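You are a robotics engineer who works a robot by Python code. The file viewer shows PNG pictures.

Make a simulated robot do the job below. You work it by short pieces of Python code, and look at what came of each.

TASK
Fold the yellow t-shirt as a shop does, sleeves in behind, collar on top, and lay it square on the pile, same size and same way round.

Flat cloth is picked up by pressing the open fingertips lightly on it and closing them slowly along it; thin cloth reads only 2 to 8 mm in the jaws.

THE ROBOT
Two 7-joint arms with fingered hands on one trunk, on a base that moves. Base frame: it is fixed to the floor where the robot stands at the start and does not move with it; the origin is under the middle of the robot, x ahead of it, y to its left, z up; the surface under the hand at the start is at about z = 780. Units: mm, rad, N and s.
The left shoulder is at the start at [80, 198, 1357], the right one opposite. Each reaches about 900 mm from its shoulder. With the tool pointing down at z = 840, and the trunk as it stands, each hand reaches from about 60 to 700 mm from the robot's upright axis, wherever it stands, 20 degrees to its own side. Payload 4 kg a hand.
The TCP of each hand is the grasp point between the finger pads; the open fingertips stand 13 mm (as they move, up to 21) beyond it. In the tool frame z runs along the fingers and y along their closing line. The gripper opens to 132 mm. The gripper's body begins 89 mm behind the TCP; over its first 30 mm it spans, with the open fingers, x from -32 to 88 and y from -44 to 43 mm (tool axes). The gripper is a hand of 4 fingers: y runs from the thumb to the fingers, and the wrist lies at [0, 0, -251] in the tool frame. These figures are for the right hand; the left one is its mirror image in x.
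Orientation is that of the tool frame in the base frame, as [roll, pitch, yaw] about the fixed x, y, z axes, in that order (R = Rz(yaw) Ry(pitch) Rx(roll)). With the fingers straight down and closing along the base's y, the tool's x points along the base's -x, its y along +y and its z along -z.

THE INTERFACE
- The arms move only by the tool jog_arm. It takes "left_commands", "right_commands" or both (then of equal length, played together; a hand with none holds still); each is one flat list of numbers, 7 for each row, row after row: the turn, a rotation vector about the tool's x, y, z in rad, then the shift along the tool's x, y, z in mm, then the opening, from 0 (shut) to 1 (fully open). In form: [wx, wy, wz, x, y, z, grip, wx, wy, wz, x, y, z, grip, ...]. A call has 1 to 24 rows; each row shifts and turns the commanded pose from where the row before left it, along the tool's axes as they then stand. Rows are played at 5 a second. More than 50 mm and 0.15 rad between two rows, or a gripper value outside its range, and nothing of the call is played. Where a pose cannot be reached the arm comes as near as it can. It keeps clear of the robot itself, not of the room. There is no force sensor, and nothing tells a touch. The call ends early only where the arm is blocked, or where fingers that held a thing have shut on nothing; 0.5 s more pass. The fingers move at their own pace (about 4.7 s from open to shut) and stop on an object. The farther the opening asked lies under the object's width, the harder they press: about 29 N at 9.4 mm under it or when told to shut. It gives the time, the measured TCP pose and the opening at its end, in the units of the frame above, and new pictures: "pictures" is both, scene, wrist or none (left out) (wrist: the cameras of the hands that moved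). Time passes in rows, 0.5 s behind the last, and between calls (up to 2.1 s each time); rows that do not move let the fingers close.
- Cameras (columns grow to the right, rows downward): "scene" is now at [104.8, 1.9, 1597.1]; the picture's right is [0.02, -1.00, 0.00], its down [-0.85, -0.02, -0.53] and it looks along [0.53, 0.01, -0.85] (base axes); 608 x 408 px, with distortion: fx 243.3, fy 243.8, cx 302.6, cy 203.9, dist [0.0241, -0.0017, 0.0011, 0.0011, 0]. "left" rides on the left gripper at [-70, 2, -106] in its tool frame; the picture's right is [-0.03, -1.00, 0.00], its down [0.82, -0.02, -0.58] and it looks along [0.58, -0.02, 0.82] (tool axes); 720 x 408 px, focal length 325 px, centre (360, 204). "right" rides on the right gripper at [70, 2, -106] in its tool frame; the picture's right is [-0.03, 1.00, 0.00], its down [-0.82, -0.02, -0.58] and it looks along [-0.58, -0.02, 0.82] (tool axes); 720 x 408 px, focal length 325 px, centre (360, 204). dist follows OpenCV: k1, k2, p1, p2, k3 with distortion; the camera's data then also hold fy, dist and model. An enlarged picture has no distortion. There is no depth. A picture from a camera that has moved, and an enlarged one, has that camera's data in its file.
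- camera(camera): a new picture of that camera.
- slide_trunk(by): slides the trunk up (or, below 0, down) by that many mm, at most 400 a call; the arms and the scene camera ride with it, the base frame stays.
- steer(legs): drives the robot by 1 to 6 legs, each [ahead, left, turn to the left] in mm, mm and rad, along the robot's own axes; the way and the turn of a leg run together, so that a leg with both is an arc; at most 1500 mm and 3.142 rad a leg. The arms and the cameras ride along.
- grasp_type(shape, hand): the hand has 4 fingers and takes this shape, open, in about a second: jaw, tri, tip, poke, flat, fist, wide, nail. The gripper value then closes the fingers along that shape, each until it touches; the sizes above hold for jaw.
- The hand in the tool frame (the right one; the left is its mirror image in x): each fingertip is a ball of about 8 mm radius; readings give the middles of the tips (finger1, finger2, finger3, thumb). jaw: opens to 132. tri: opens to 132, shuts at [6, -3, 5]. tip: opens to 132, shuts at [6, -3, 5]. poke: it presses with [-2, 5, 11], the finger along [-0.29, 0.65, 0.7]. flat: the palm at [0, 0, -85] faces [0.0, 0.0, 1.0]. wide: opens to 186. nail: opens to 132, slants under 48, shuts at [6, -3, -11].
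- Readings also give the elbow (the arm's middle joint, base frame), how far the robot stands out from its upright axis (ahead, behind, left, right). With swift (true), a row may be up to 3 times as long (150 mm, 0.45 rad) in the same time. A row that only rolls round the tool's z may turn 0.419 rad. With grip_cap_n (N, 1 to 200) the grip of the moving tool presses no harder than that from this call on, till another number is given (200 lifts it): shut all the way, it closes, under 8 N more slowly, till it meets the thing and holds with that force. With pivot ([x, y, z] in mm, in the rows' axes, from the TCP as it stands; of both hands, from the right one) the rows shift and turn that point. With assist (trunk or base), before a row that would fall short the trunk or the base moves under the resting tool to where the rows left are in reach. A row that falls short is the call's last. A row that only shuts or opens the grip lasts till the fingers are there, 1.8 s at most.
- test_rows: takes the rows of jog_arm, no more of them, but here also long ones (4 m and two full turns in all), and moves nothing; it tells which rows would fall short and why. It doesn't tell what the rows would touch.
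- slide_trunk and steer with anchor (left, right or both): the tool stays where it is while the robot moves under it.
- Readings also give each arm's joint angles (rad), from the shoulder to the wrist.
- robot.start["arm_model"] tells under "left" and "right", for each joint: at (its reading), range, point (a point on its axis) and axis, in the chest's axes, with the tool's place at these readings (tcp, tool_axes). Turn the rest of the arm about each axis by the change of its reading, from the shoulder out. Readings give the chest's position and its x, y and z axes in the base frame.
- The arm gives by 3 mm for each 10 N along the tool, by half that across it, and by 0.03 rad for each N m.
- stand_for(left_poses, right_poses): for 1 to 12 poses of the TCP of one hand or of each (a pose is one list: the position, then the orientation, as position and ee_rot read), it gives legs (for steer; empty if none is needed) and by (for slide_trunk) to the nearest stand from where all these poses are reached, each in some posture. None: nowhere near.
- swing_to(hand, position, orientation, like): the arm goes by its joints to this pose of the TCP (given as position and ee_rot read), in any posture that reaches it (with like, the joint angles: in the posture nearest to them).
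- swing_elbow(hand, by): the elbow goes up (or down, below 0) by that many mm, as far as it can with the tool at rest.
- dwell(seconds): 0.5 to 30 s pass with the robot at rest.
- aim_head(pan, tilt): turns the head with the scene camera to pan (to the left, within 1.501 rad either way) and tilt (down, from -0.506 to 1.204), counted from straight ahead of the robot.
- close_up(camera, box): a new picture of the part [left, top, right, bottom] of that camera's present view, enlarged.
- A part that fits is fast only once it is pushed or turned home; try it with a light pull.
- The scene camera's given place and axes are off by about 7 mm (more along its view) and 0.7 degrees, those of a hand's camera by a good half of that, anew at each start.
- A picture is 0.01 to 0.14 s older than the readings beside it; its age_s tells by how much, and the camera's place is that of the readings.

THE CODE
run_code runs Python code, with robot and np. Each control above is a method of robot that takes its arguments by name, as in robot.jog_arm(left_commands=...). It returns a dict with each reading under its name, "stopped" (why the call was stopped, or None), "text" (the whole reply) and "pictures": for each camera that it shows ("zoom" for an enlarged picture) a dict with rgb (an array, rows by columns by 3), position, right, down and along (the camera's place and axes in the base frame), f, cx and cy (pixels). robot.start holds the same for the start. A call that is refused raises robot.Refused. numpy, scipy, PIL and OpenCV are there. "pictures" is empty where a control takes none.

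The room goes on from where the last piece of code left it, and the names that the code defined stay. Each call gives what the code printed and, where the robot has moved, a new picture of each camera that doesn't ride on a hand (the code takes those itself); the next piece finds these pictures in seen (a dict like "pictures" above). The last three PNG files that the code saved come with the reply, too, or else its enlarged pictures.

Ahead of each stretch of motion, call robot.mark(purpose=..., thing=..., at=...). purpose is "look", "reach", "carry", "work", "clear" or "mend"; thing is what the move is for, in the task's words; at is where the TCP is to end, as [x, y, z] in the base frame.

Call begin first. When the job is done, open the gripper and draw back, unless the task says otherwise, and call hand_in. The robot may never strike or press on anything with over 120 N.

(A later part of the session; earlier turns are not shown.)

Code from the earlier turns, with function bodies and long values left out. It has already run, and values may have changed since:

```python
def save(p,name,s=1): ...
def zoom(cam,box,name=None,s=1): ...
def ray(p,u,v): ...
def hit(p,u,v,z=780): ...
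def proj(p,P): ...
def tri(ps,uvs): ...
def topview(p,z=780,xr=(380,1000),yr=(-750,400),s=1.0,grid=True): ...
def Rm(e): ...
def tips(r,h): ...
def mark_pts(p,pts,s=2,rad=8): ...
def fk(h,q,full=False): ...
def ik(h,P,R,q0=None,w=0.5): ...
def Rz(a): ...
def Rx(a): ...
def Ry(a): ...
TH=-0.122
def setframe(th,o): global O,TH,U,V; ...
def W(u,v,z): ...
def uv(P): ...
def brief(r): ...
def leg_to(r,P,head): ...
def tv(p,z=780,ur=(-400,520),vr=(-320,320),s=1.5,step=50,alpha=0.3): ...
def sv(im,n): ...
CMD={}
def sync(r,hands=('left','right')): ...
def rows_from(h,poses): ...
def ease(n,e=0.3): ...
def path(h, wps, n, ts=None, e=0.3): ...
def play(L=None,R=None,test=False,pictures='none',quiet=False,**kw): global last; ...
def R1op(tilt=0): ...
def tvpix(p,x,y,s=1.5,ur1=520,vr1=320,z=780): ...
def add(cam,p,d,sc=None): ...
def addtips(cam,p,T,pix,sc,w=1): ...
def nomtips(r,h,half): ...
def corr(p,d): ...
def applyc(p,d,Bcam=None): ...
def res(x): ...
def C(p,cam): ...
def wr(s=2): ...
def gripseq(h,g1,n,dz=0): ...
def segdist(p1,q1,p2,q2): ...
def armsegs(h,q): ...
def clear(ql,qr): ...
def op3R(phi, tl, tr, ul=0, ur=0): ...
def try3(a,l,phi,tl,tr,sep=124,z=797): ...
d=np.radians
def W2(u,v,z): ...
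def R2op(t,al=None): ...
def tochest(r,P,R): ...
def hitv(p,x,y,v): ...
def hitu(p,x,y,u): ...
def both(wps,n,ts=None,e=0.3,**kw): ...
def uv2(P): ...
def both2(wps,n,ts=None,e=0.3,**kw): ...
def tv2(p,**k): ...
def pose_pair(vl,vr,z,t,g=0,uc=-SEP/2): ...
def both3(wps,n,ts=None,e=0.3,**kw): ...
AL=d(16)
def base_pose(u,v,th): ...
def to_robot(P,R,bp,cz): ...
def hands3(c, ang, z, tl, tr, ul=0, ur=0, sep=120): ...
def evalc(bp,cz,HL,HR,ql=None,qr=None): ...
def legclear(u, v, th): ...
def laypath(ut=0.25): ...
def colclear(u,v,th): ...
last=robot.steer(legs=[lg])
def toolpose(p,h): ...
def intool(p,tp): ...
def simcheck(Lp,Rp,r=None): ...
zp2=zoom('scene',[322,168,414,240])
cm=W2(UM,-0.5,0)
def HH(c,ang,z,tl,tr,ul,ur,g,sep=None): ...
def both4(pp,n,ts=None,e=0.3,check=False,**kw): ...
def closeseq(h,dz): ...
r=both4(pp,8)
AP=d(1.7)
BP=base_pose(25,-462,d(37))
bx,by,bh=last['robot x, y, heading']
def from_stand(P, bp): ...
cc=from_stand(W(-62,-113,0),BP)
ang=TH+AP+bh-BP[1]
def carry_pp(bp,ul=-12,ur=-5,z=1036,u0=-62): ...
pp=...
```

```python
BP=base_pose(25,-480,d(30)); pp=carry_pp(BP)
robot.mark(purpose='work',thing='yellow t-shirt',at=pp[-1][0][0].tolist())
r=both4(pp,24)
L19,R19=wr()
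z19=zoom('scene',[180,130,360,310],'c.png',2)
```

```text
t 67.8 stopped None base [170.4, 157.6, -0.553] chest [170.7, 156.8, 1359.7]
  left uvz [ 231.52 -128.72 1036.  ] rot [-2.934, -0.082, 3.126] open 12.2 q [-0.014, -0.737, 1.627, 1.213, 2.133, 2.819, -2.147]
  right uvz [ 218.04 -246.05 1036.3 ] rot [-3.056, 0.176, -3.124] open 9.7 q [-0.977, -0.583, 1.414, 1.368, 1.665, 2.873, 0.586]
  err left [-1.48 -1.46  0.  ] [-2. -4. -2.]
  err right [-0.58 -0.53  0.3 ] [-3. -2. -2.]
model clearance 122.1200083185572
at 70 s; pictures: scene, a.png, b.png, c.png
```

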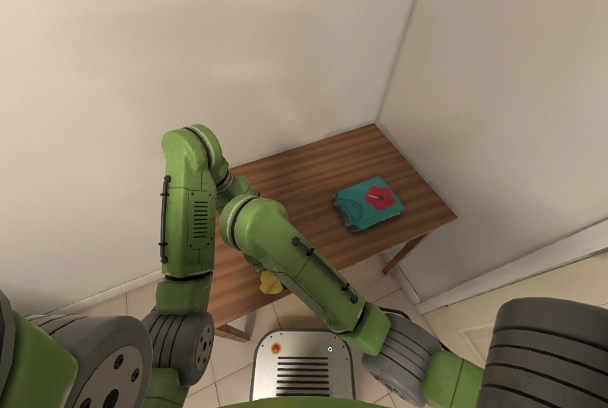

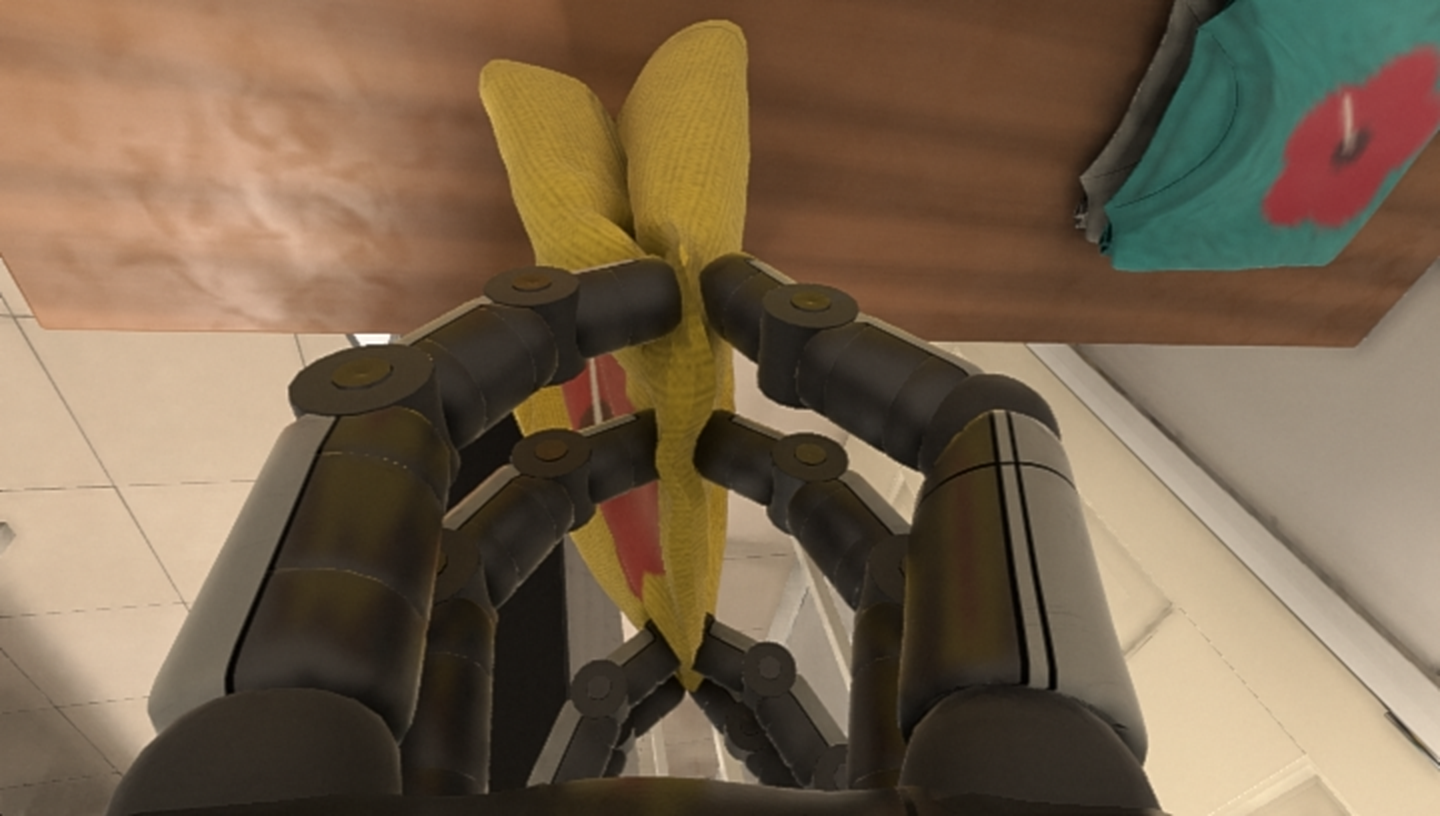

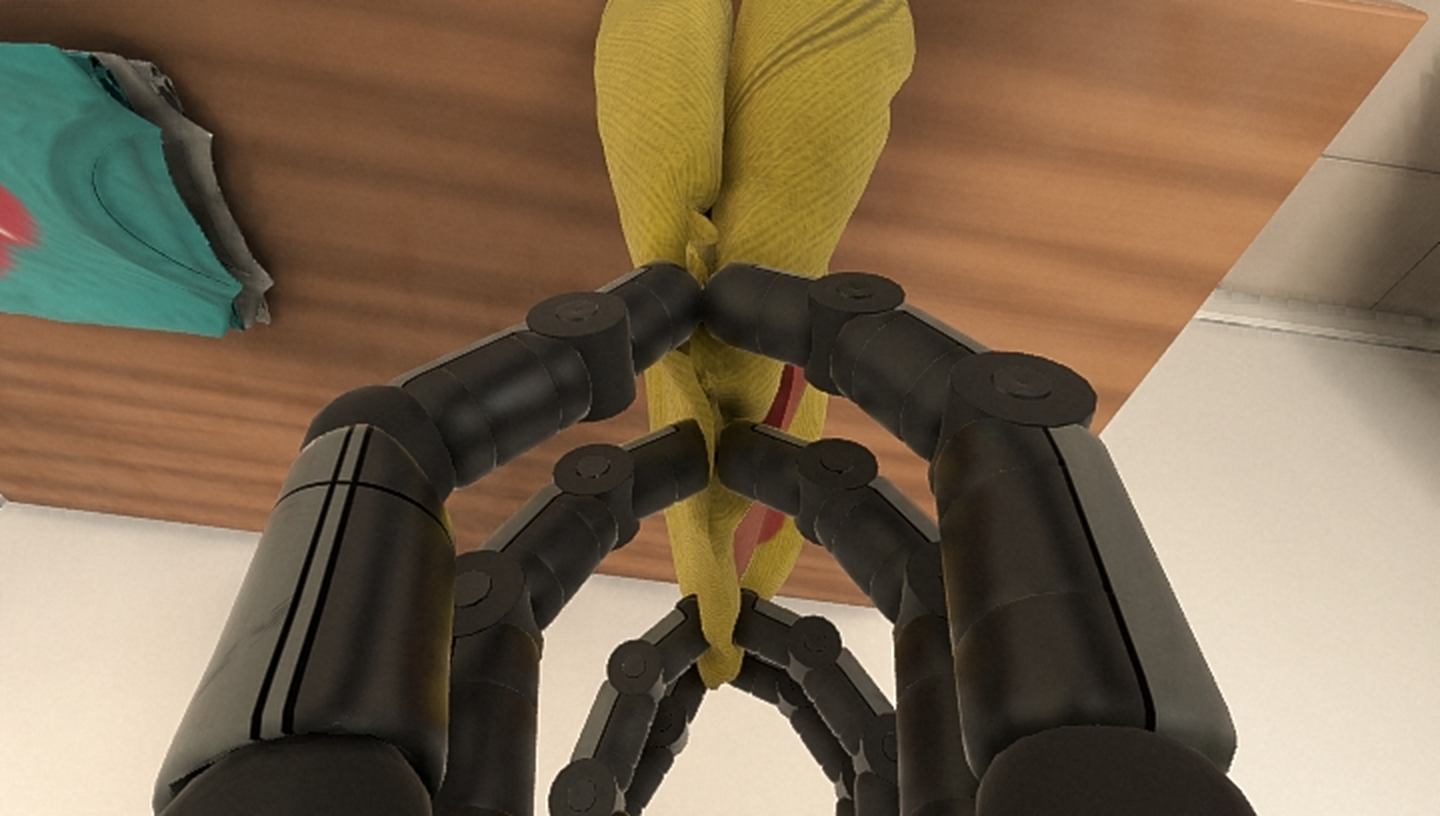

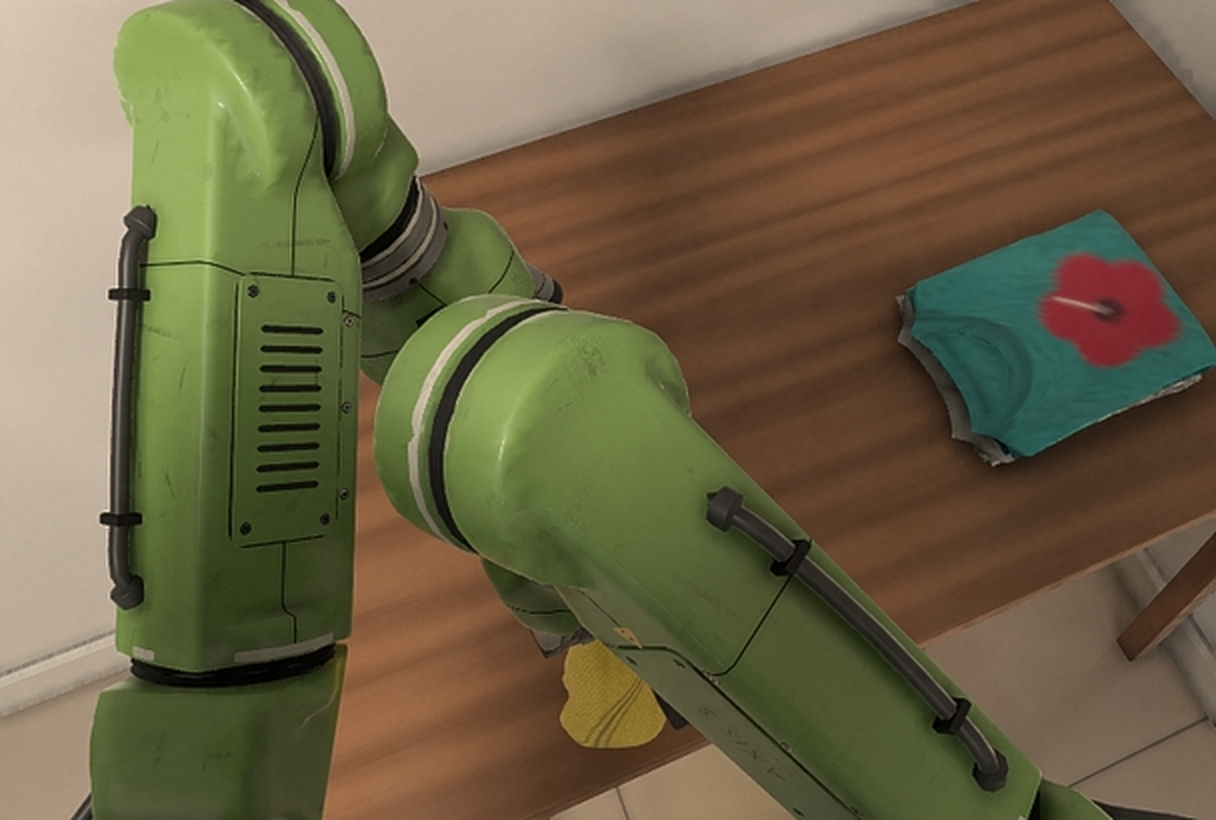

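```python
cH=(np.array(last['left_position'])+np.array(last['right_position']))/2
dv=np.array(last['left_position'])-np.array(last['right_position']); dv[2]=0; dv/=np.linalg.norm(dv); du=np.cross([0,0,1],dv)
def loc(P): q=np.asarray(P)-cH; return np.array([q@du,q@dv,P[2]])
pl=C(L19,'left'); pr=C(R19,'right'); ps=C(z19,'scene')
for z_ in (830,860,900):
    print(z_,'far: hem half',loc(hit(pl,720/2,20/2,z_)),'collar half',loc(hit(pl,497/2,60/2,z_)),'| near scene',loc(hit(ps,600/2,747/2,z_)),loc(hit(ps,560/2,715/2,z_)),loc(hit(ps,665/2,720/2,z_)),'| right top',loc(hit(pr,912/2,2/2,z_)),loc(hit(pr,605/2,2/2,z_)))
za_=zoom('scene',[250,262,295,302],'a.png',2)
zb_=zoom('right',[280,0,480,150],'b.png',1.5)
zc_=zoom('left',[220,0,420,150],'c.png',1.5)
```

```text
830 far: hem half [-50.78  88.91 830.  ] collar half [ 43.09  74.29 830.  ] | near scene [ 48.65 -85.73 830.  ] [ 62.53 -53.9  830.  ] [  3.8 -92.2 830. ] | right top [ 62.4  -80.47 830.  ] [-61.17 -78.97 830.  ]
860 far: hem half [-44.14  93.92 860.  ] collar half [ 40.67  80.71 860.  ] | near scene [ 48.3 -92.9 860. ] [ 61.64 -62.32 860.  ] [  5.22 -99.12 860.  ] | right top [ 56.99 -87.35 860.  ] [-54.27 -86.   860.  ]
900 far: hem half [-35.29 100.6  900.  ] collar half [ 37.44  89.27 900.  ] | near scene [  47.84 -102.47  900.  ] [ 60.45 -73.55 900.  ] [   7.1  -108.34  900.  ] | right top [ 49.78 -96.54 900.  ] [-45.07 -95.38 900.  ]
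at 70 s; pictures: a.png, b.png, c.png
```

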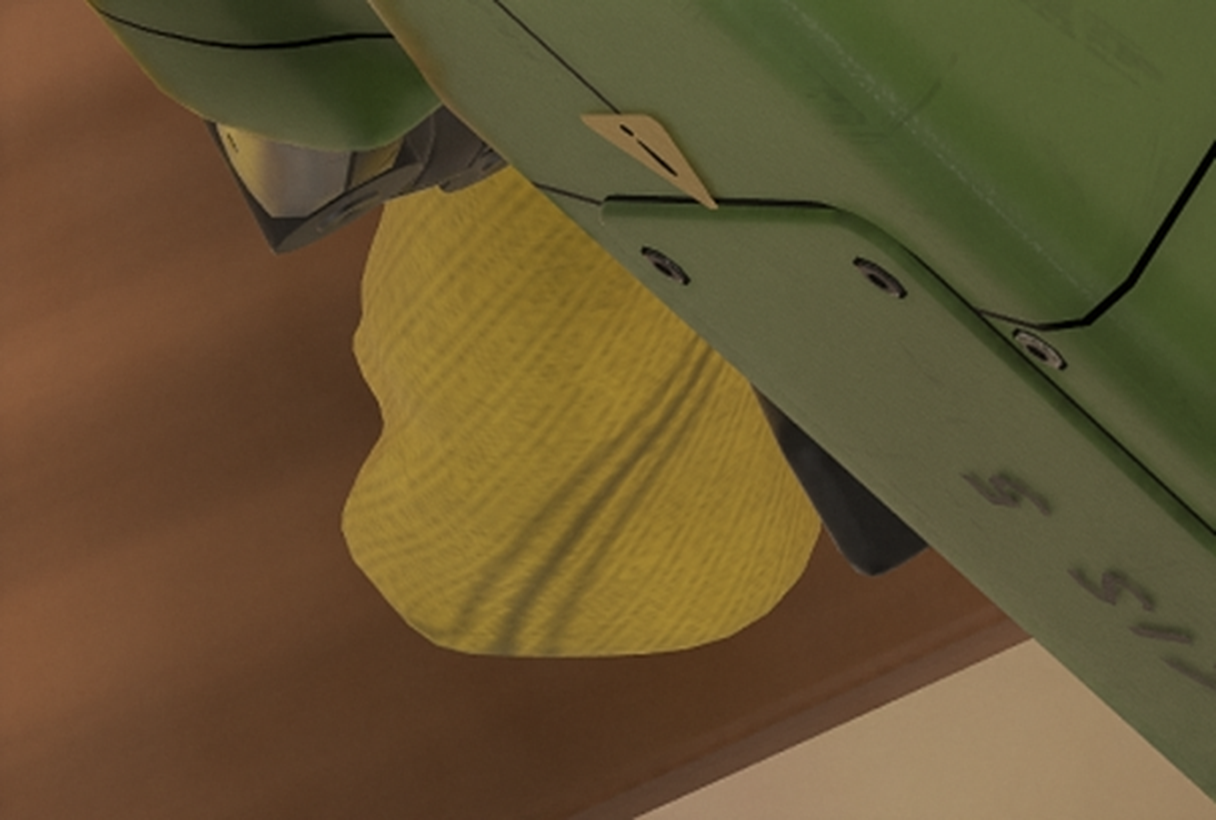

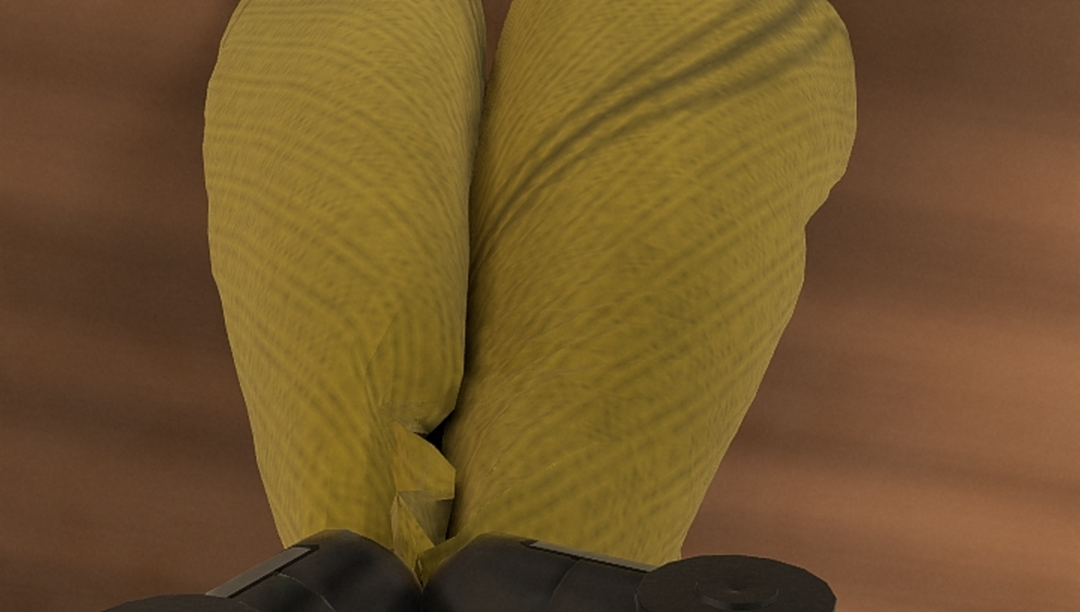

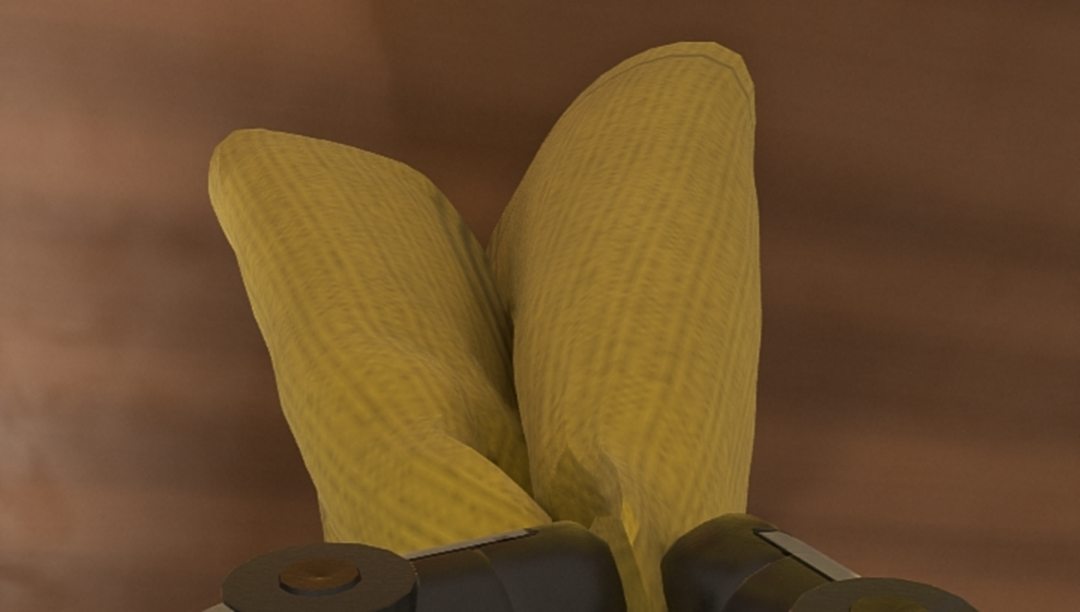

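```python
BP=base_pose(52,-480,d(30)); lg=leg_to(last,*BP); print(lg)
robot.mark(purpose='carry',thing='yellow t-shirt',at=W(-33,-54,1036).tolist())
prev=last
last=robot.steer(legs=[lg]); brief(last)
# carry the commanded poses along with the base
def ride(prev,now):
    x0,y0,h0=prev['robot x, y, heading'];x1,y1,h1=now['robot x, y, heading']; A=Rz(h1-h0)
    for h in CMD:
        CMD[h][0]=np.array([x1,y1,0])+A@(CMD[h][0]-[x0,y0,0]); CMD[h][1]=A@CMD[h][1]
        print(h,np.array(now[h+'_position'])-CMD[h][0])
ride(prev,last)
bx,by,bh=last['robot x, y, heading']; print(uv([bx,by,0]),np.degrees(TH-bh))
L20,R20=wr()
z20=zoom('scene',[230,150,410,330],'c.png',2)
```

```text
[175.09192617818337, -164.65097452426, -0.09259877559829877]
t 72.3 stopped None base [218.3, -77.5, -0.643] chest [220.9, -79.3, 1359.7]
  left uvz [ -36.14  -56.21 1035.8 ] rot [-2.936, -0.084, 3.032] open 12.2 q [-0.012, -0.737, 1.628, 1.21, 2.133, 2.82, -2.149]
  right uvz [ -39.5  -174.78 1036.1 ] rot [-3.058, 0.176, 3.065] open 9.4 q [-0.977, -0.585, 1.415, 1.37, 1.665, 2.873, 0.586]
left [ 0.52 -3.18 -0.2 ]
right [ 0.94 -2.74  0.1 ]
[  51.08 -483.7     0.  ] 29.851101126315893
at 76 s; pictures: scene, a.png, b.png, c.png
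```

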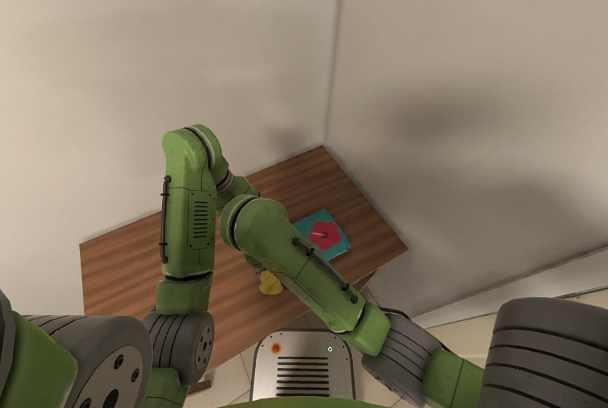

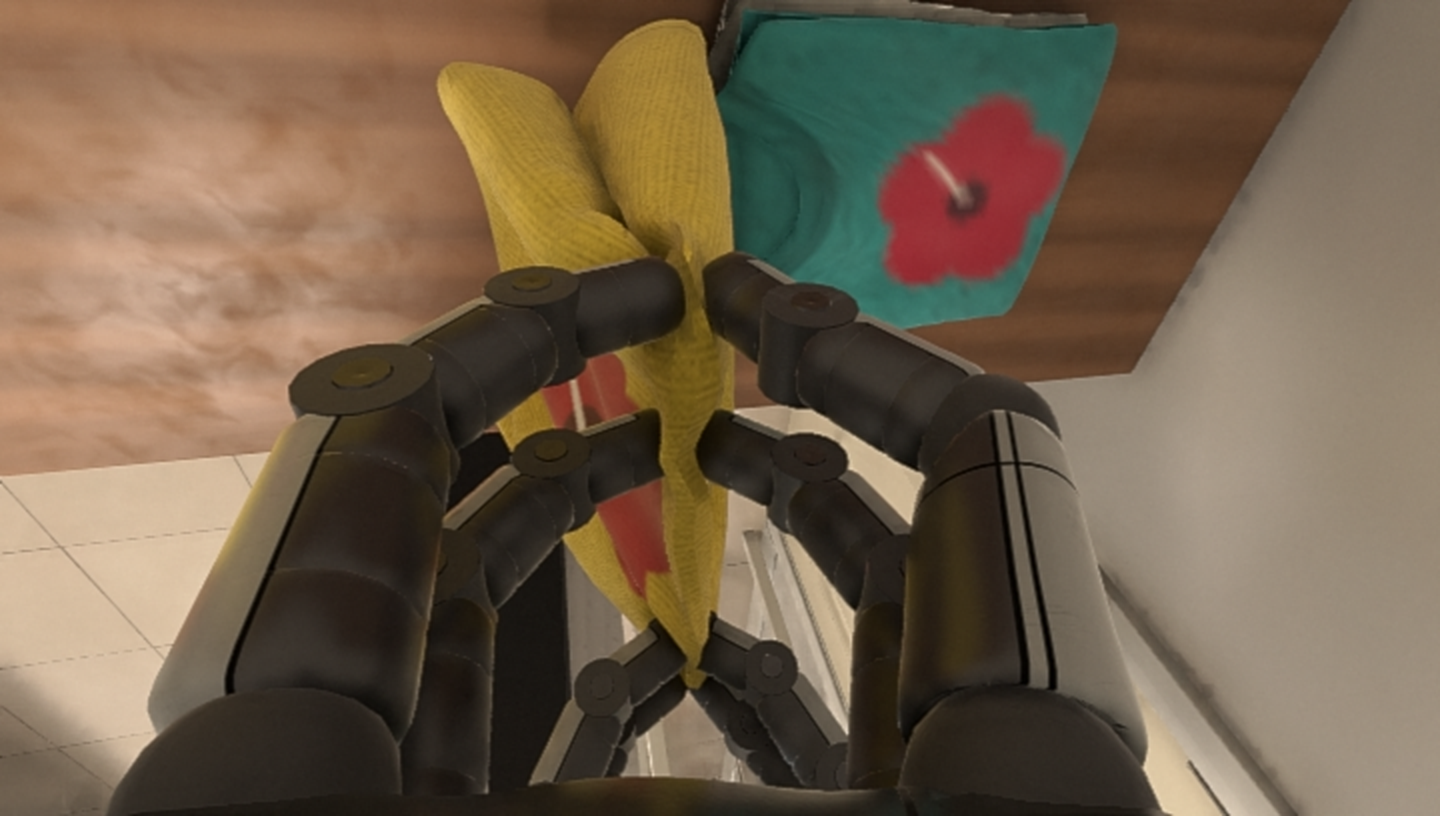

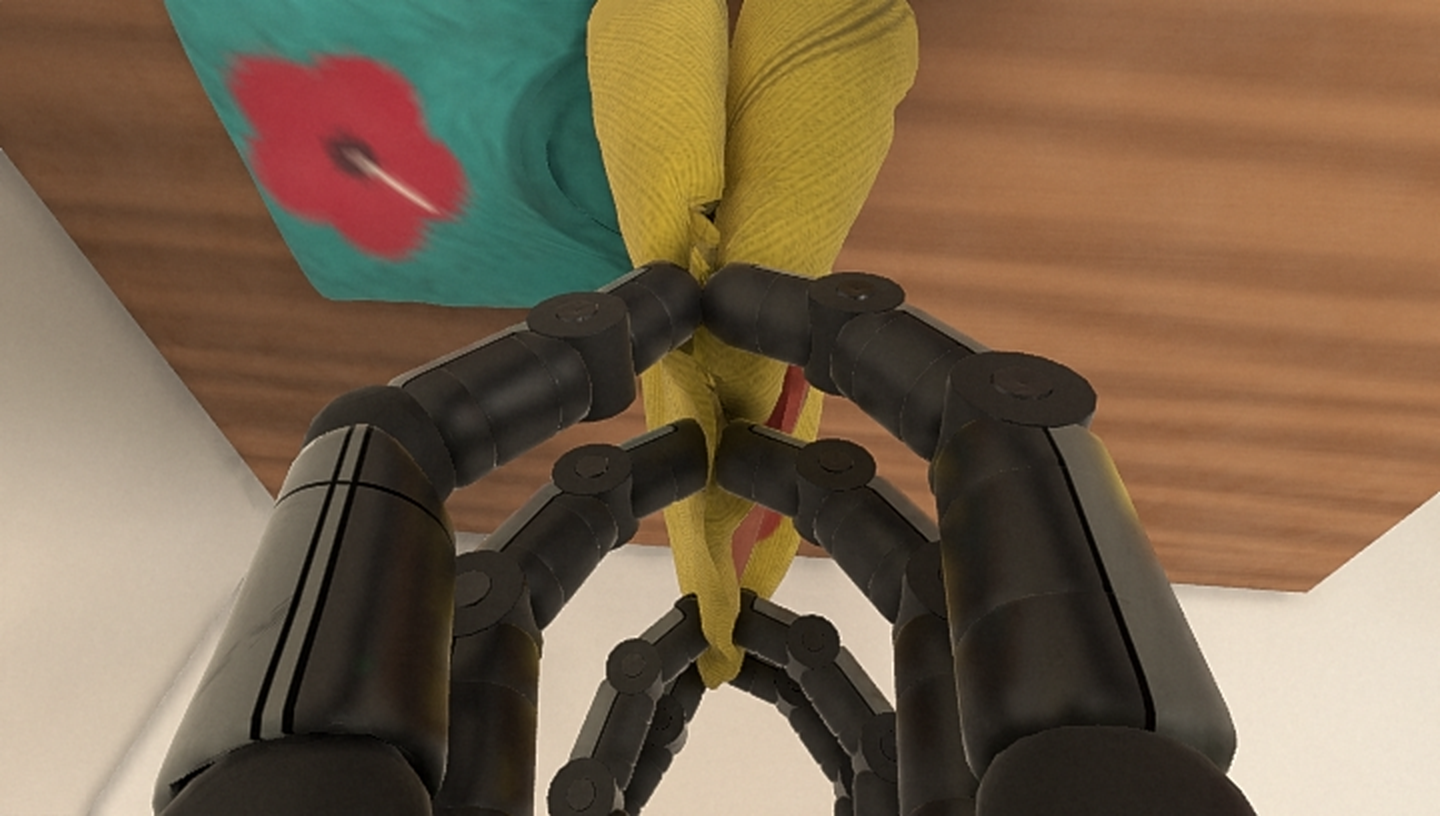

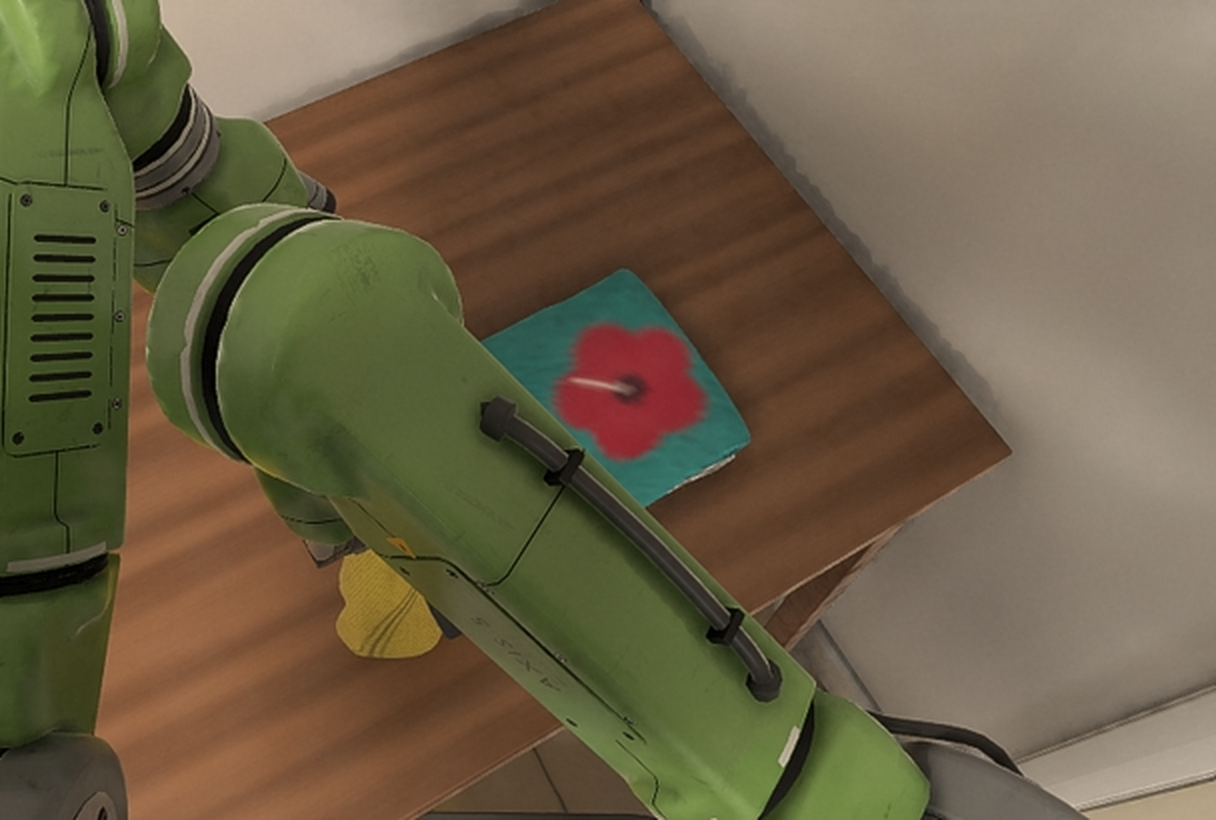

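```python
sync(last)
pl=C(L20,'left'); pr=C(R20,'right'); ps=C(z20,'scene')
X,e=tri([pl,pr,ps],[(966/2,200/2),(352/2,155/2),(630/2,387/2)]); print('flower',uv(X),e)
X,e=tri([pl,pr,ps],[(1115/2,27/2),(326/2,297/2),(626/2,269/2)]); print('far fold corner',uv(X),e)
X,e=tri([pl,ps],[(1008/2,312/2),(750/2,440/2)]); print('near fold corner',uv(X),e)
ims=[tv(p,z=809,ur=(-340,20),vr=(-240,20),s=2,step=20,alpha=0.2) for p in(pl,pr,ps,C(zp2,'scene'))]
sv(np.vstack([np.hstack(ims[:2]),np.hstack(ims[2:])]),'a.png')
def vline(u): return -106.5+(-300-u)*np.tan(AP)
def LP(u,z,tl,tr,ul,ur,g=0,dv=0,da=0): return HH(W(u,vline(u)+dv,0),TH+AP+da,z,d(tl),d(tr),d(ul),d(ur),g)
lay=[LP(-42,1010,5,10,-12,-5),LP(-80,992,5,9,-10,-4),LP(-125,973,4,8,-7,-2),LP(-185,935,4,7,-3,2),LP(-245,878,3,6,3,8),LP(-286,834,3,6,8,12)]
t=both4(lay,24,check=True)
```

```text
flower [-241.95 -116.21  813.09] [array([ 1.9, -0.1]), array([ 0.8, -0.4]), array([-0.5,  0.6])]
far fold corner [-293.43  -26.41  815.99] [array([ 1.6, -0.2]), array([-0.1, -1.1]), array([-0.8, -0. ])]
near fold corner [-297.77 -195.91  813.24] [array([ 0.2, -0. ]), array([-0.1,  0.2])]
clear [123. 123. 123. 124. 126. 130. 132. 134. 135. 137. 137. 137. 136. 136. 135. 134. 134. 133. 133. 133. 133. 133. 133. 133.] max ik err 0.0 [-0.53  0.83  0.11  0.45  2.54  1.85 -1.06] [-0.02 -0.23  0.64  1.35  2.59  2.22  0.3 ]
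max step [ 0.02  0.01  0.    1.38 17.27 12.54  0.  ]
sep 118.66061540238908 119.00000000000009
every row is in reach
left fingertips at the last pose, as now bent (base frame): [[629.0, -456.0, 833.0], [593.0, -452.0, 835.0], [592.0, -467.0, 831.0], [628.0, -471.0, 829.0]]
right fingertips at the last pose, as now bent (base frame): [[475.0, -442.0, 832.0], [510.0, -446.0, 835.0], [510.0, -458.0, 832.0], [473.0, -457.0, 828.0]]
at 76 s; pictures: scene, a.png
```

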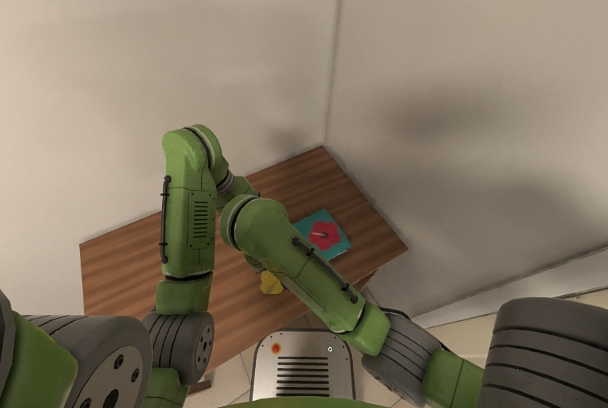

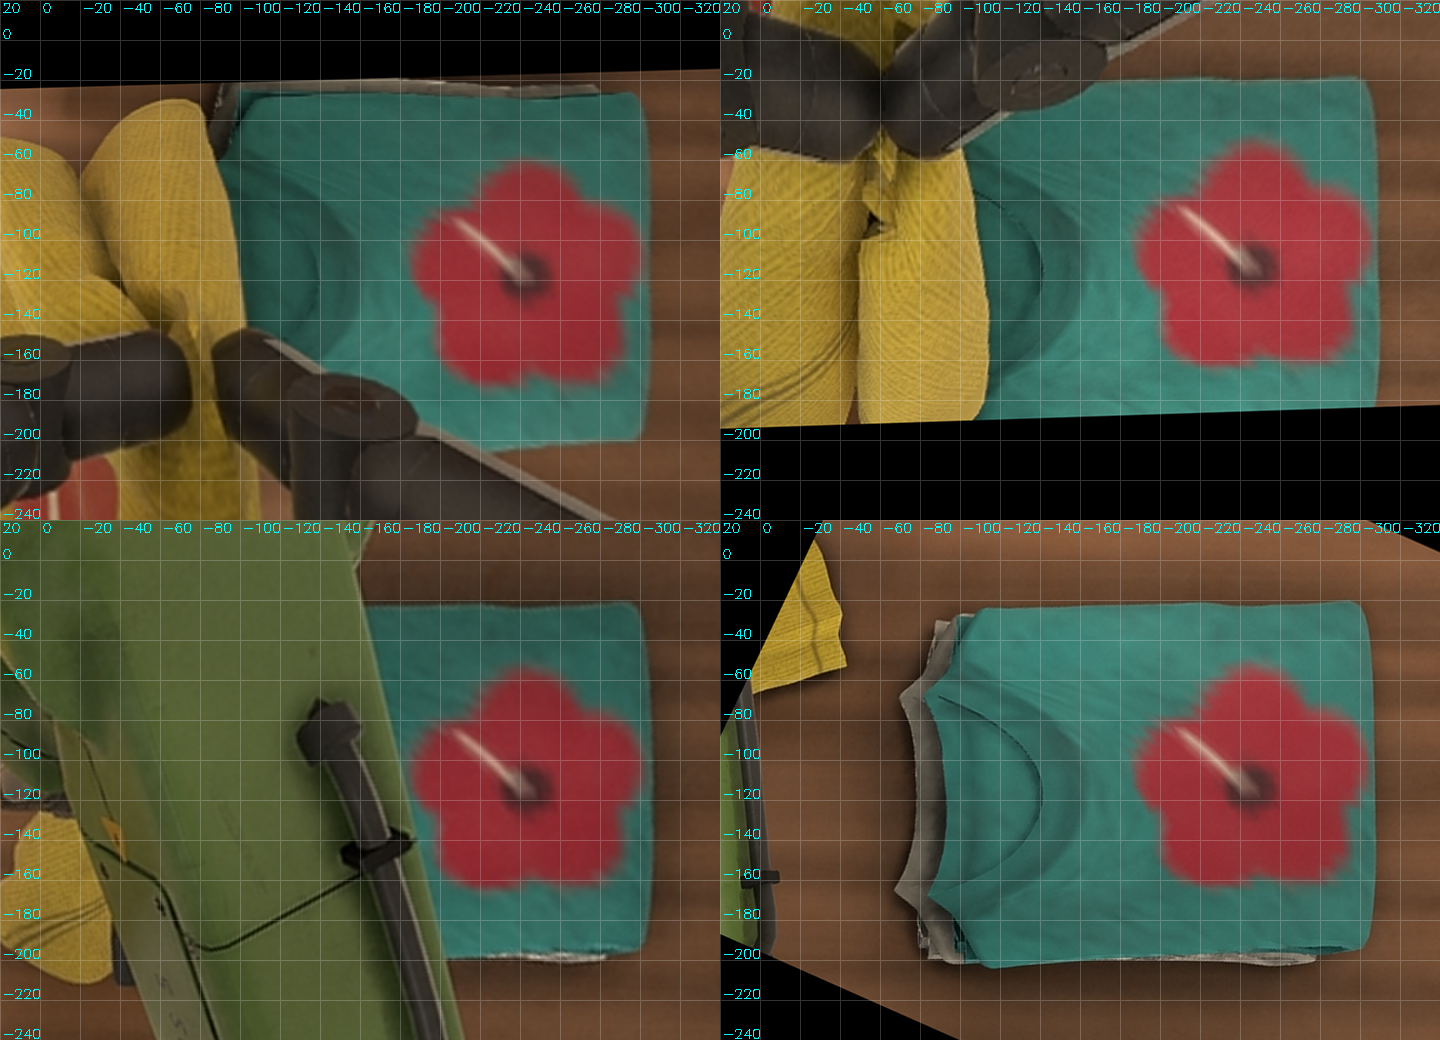

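```python
AP=d(1.3)
def vline(u): return -111+(-300-u)*np.tan(AP)
lay=[LP(-43,1012,5,10,-12,-5),LP(-80,995,5,9,-10,-4),LP(-125,977,4,8,-7,-2),LP(-165,953,4,7,-4,1)]
robot.mark(purpose='carry',thing='yellow t-shirt',at=LP(-280,834,3,6,8,12)[0][0].tolist())
r=both4(lay,16,e=0.2)
L21,R21=wr()
z21=zoom('scene',[230,150,410,330],'c.png',2)
```

```text
t 80.0 stopped None base [218.3, -77.3, -0.643] chest [220.6, -77.6, 1364.2]
  left uvz [-161.61  -54.83  953.3 ] rot [-3.065, -0.07, 3.035] open 12.2 q [-0.34, -0.155, 1.065, 1.042, 2.258, 2.512, -1.639]
  right uvz [-164.18 -173.6   952.7 ] rot [3.129, 0.122, 3.04] open 9.7 q [-0.499, -0.606, 1.122, 1.518, 2.199, 2.47, 0.567]
  err left [-0.    2.06  0.3 ] [6. 1. 2.]
  err right [ 0.21  2.16 -0.3 ] [5. 0. 0.]
model clearance 136.30682625742205
at 80 s; pictures: scene, a.png, b.png, c.png
```

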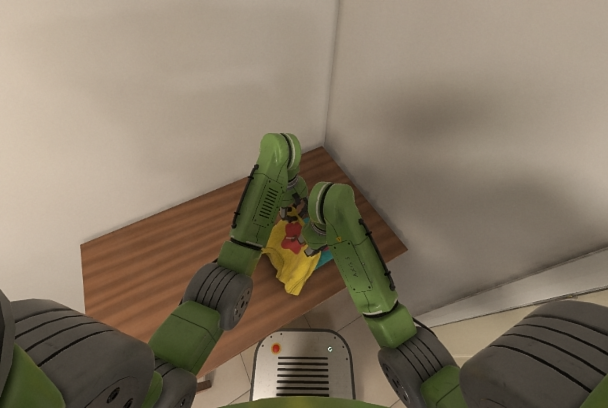

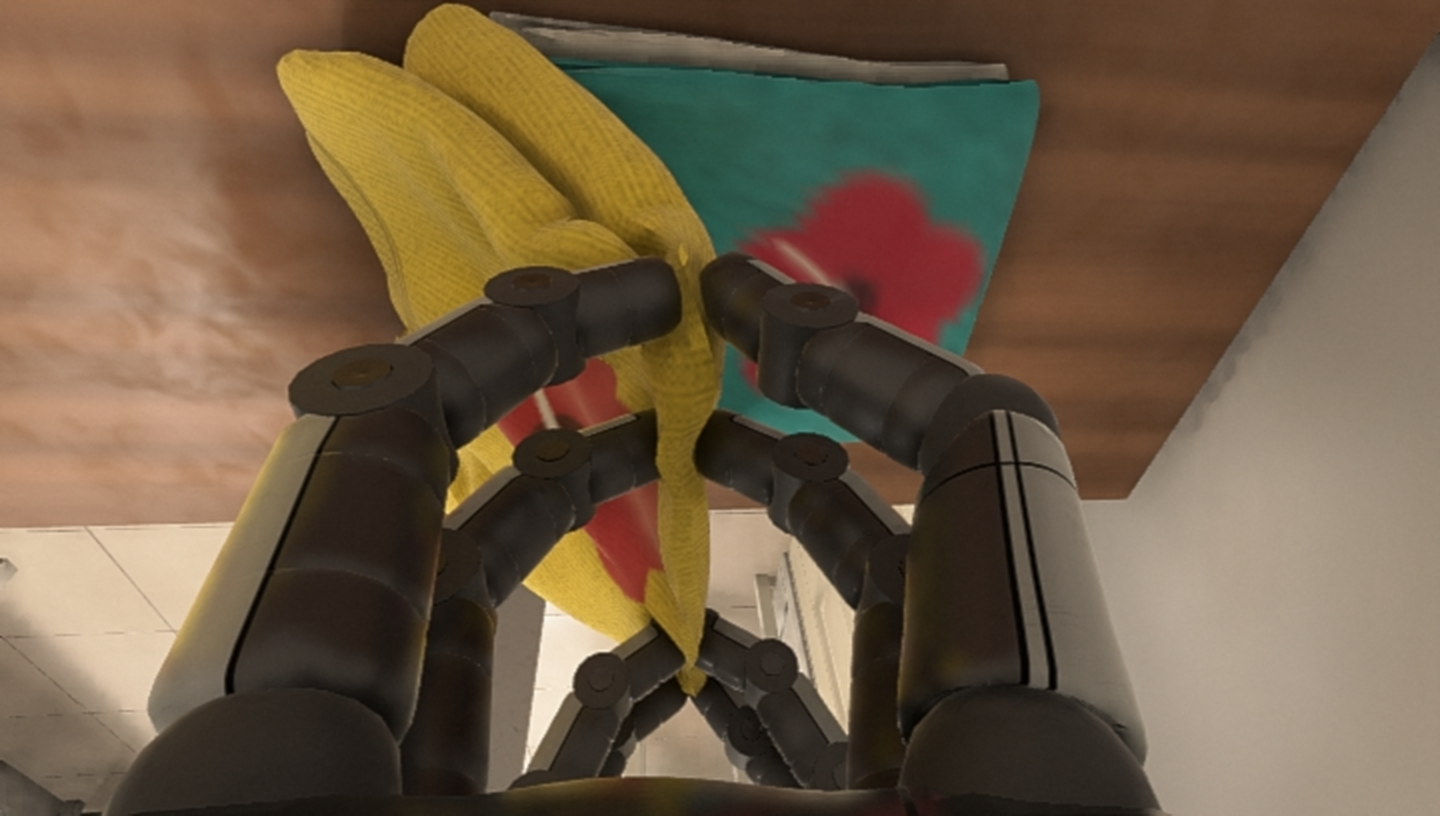

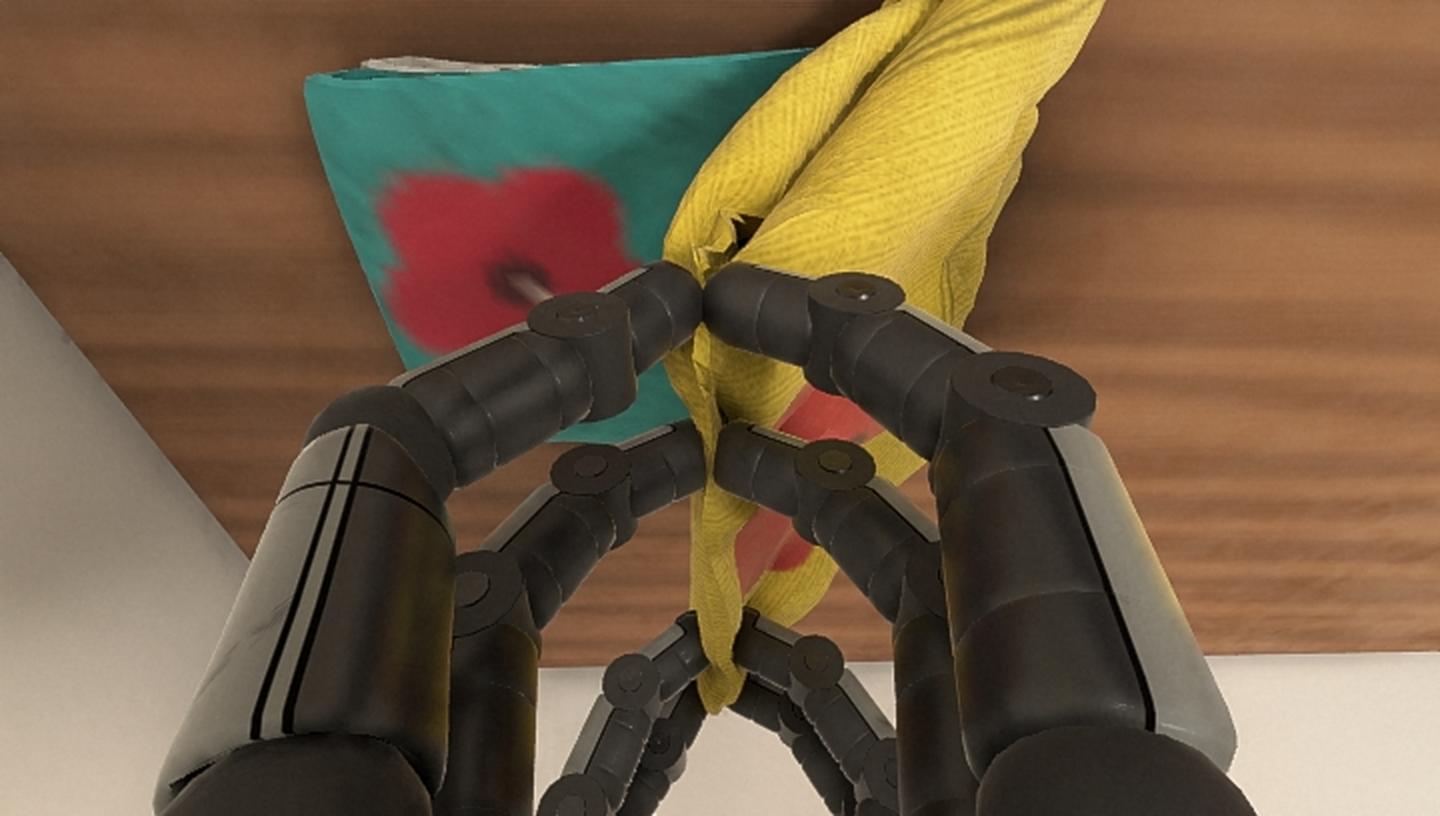

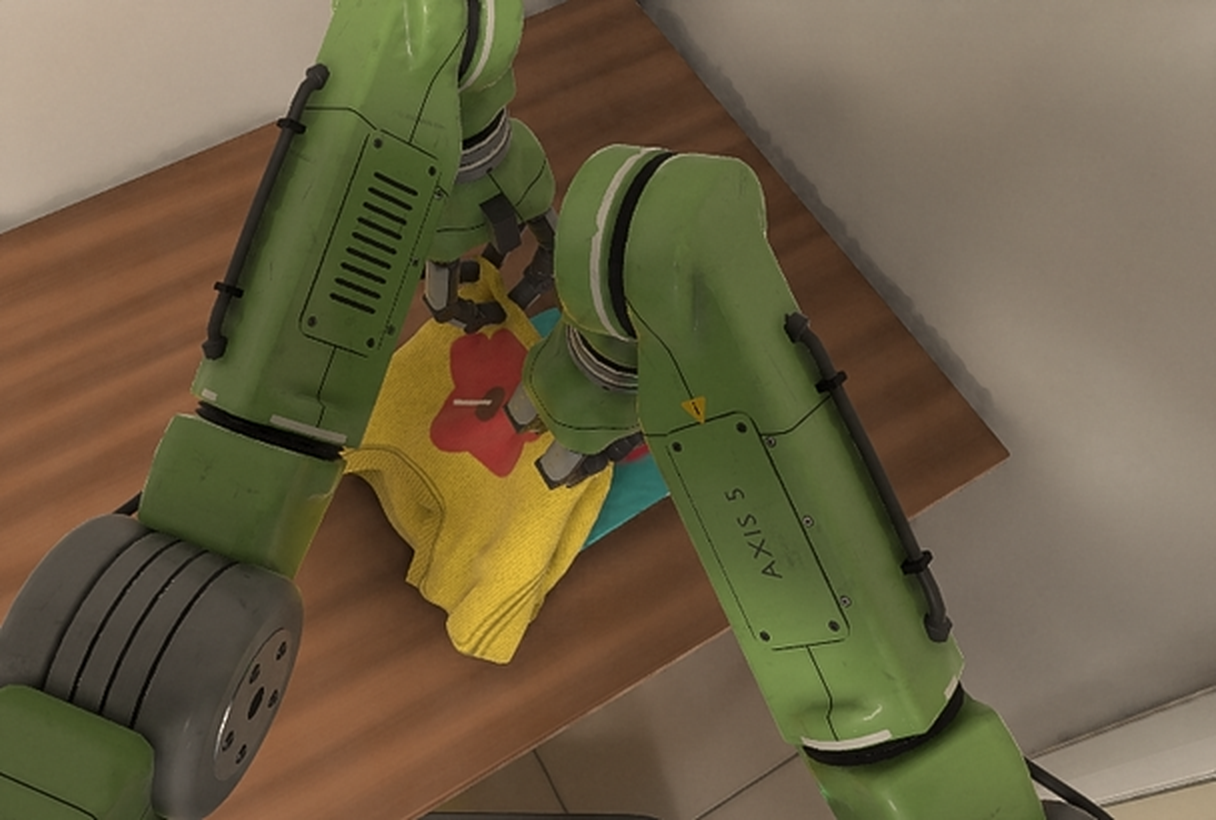

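```python
pl=C(L21,'left'); pr=C(R21,'right'); ps=C(z21,'scene')
zz=zoom('scene',[255,225,335,305],'b.png',2)
ims=[tv(p,z=z_,ur=(-320,40),vr=(-280,20),s=2,step=20,alpha=0.2) for p,z_ in((pl,812),(pr,812),(C(zz,'scene'),812),(C(zz,'scene'),840))]
sv(np.vstack([np.hstack(ims[:2]),np.hstack(ims[2:])]),'a.png')
zr_=zoom('right',[310,0,570,160],'c.png',1.6)
```

```text
at 80 s; pictures: b.png, a.png, c.png
```

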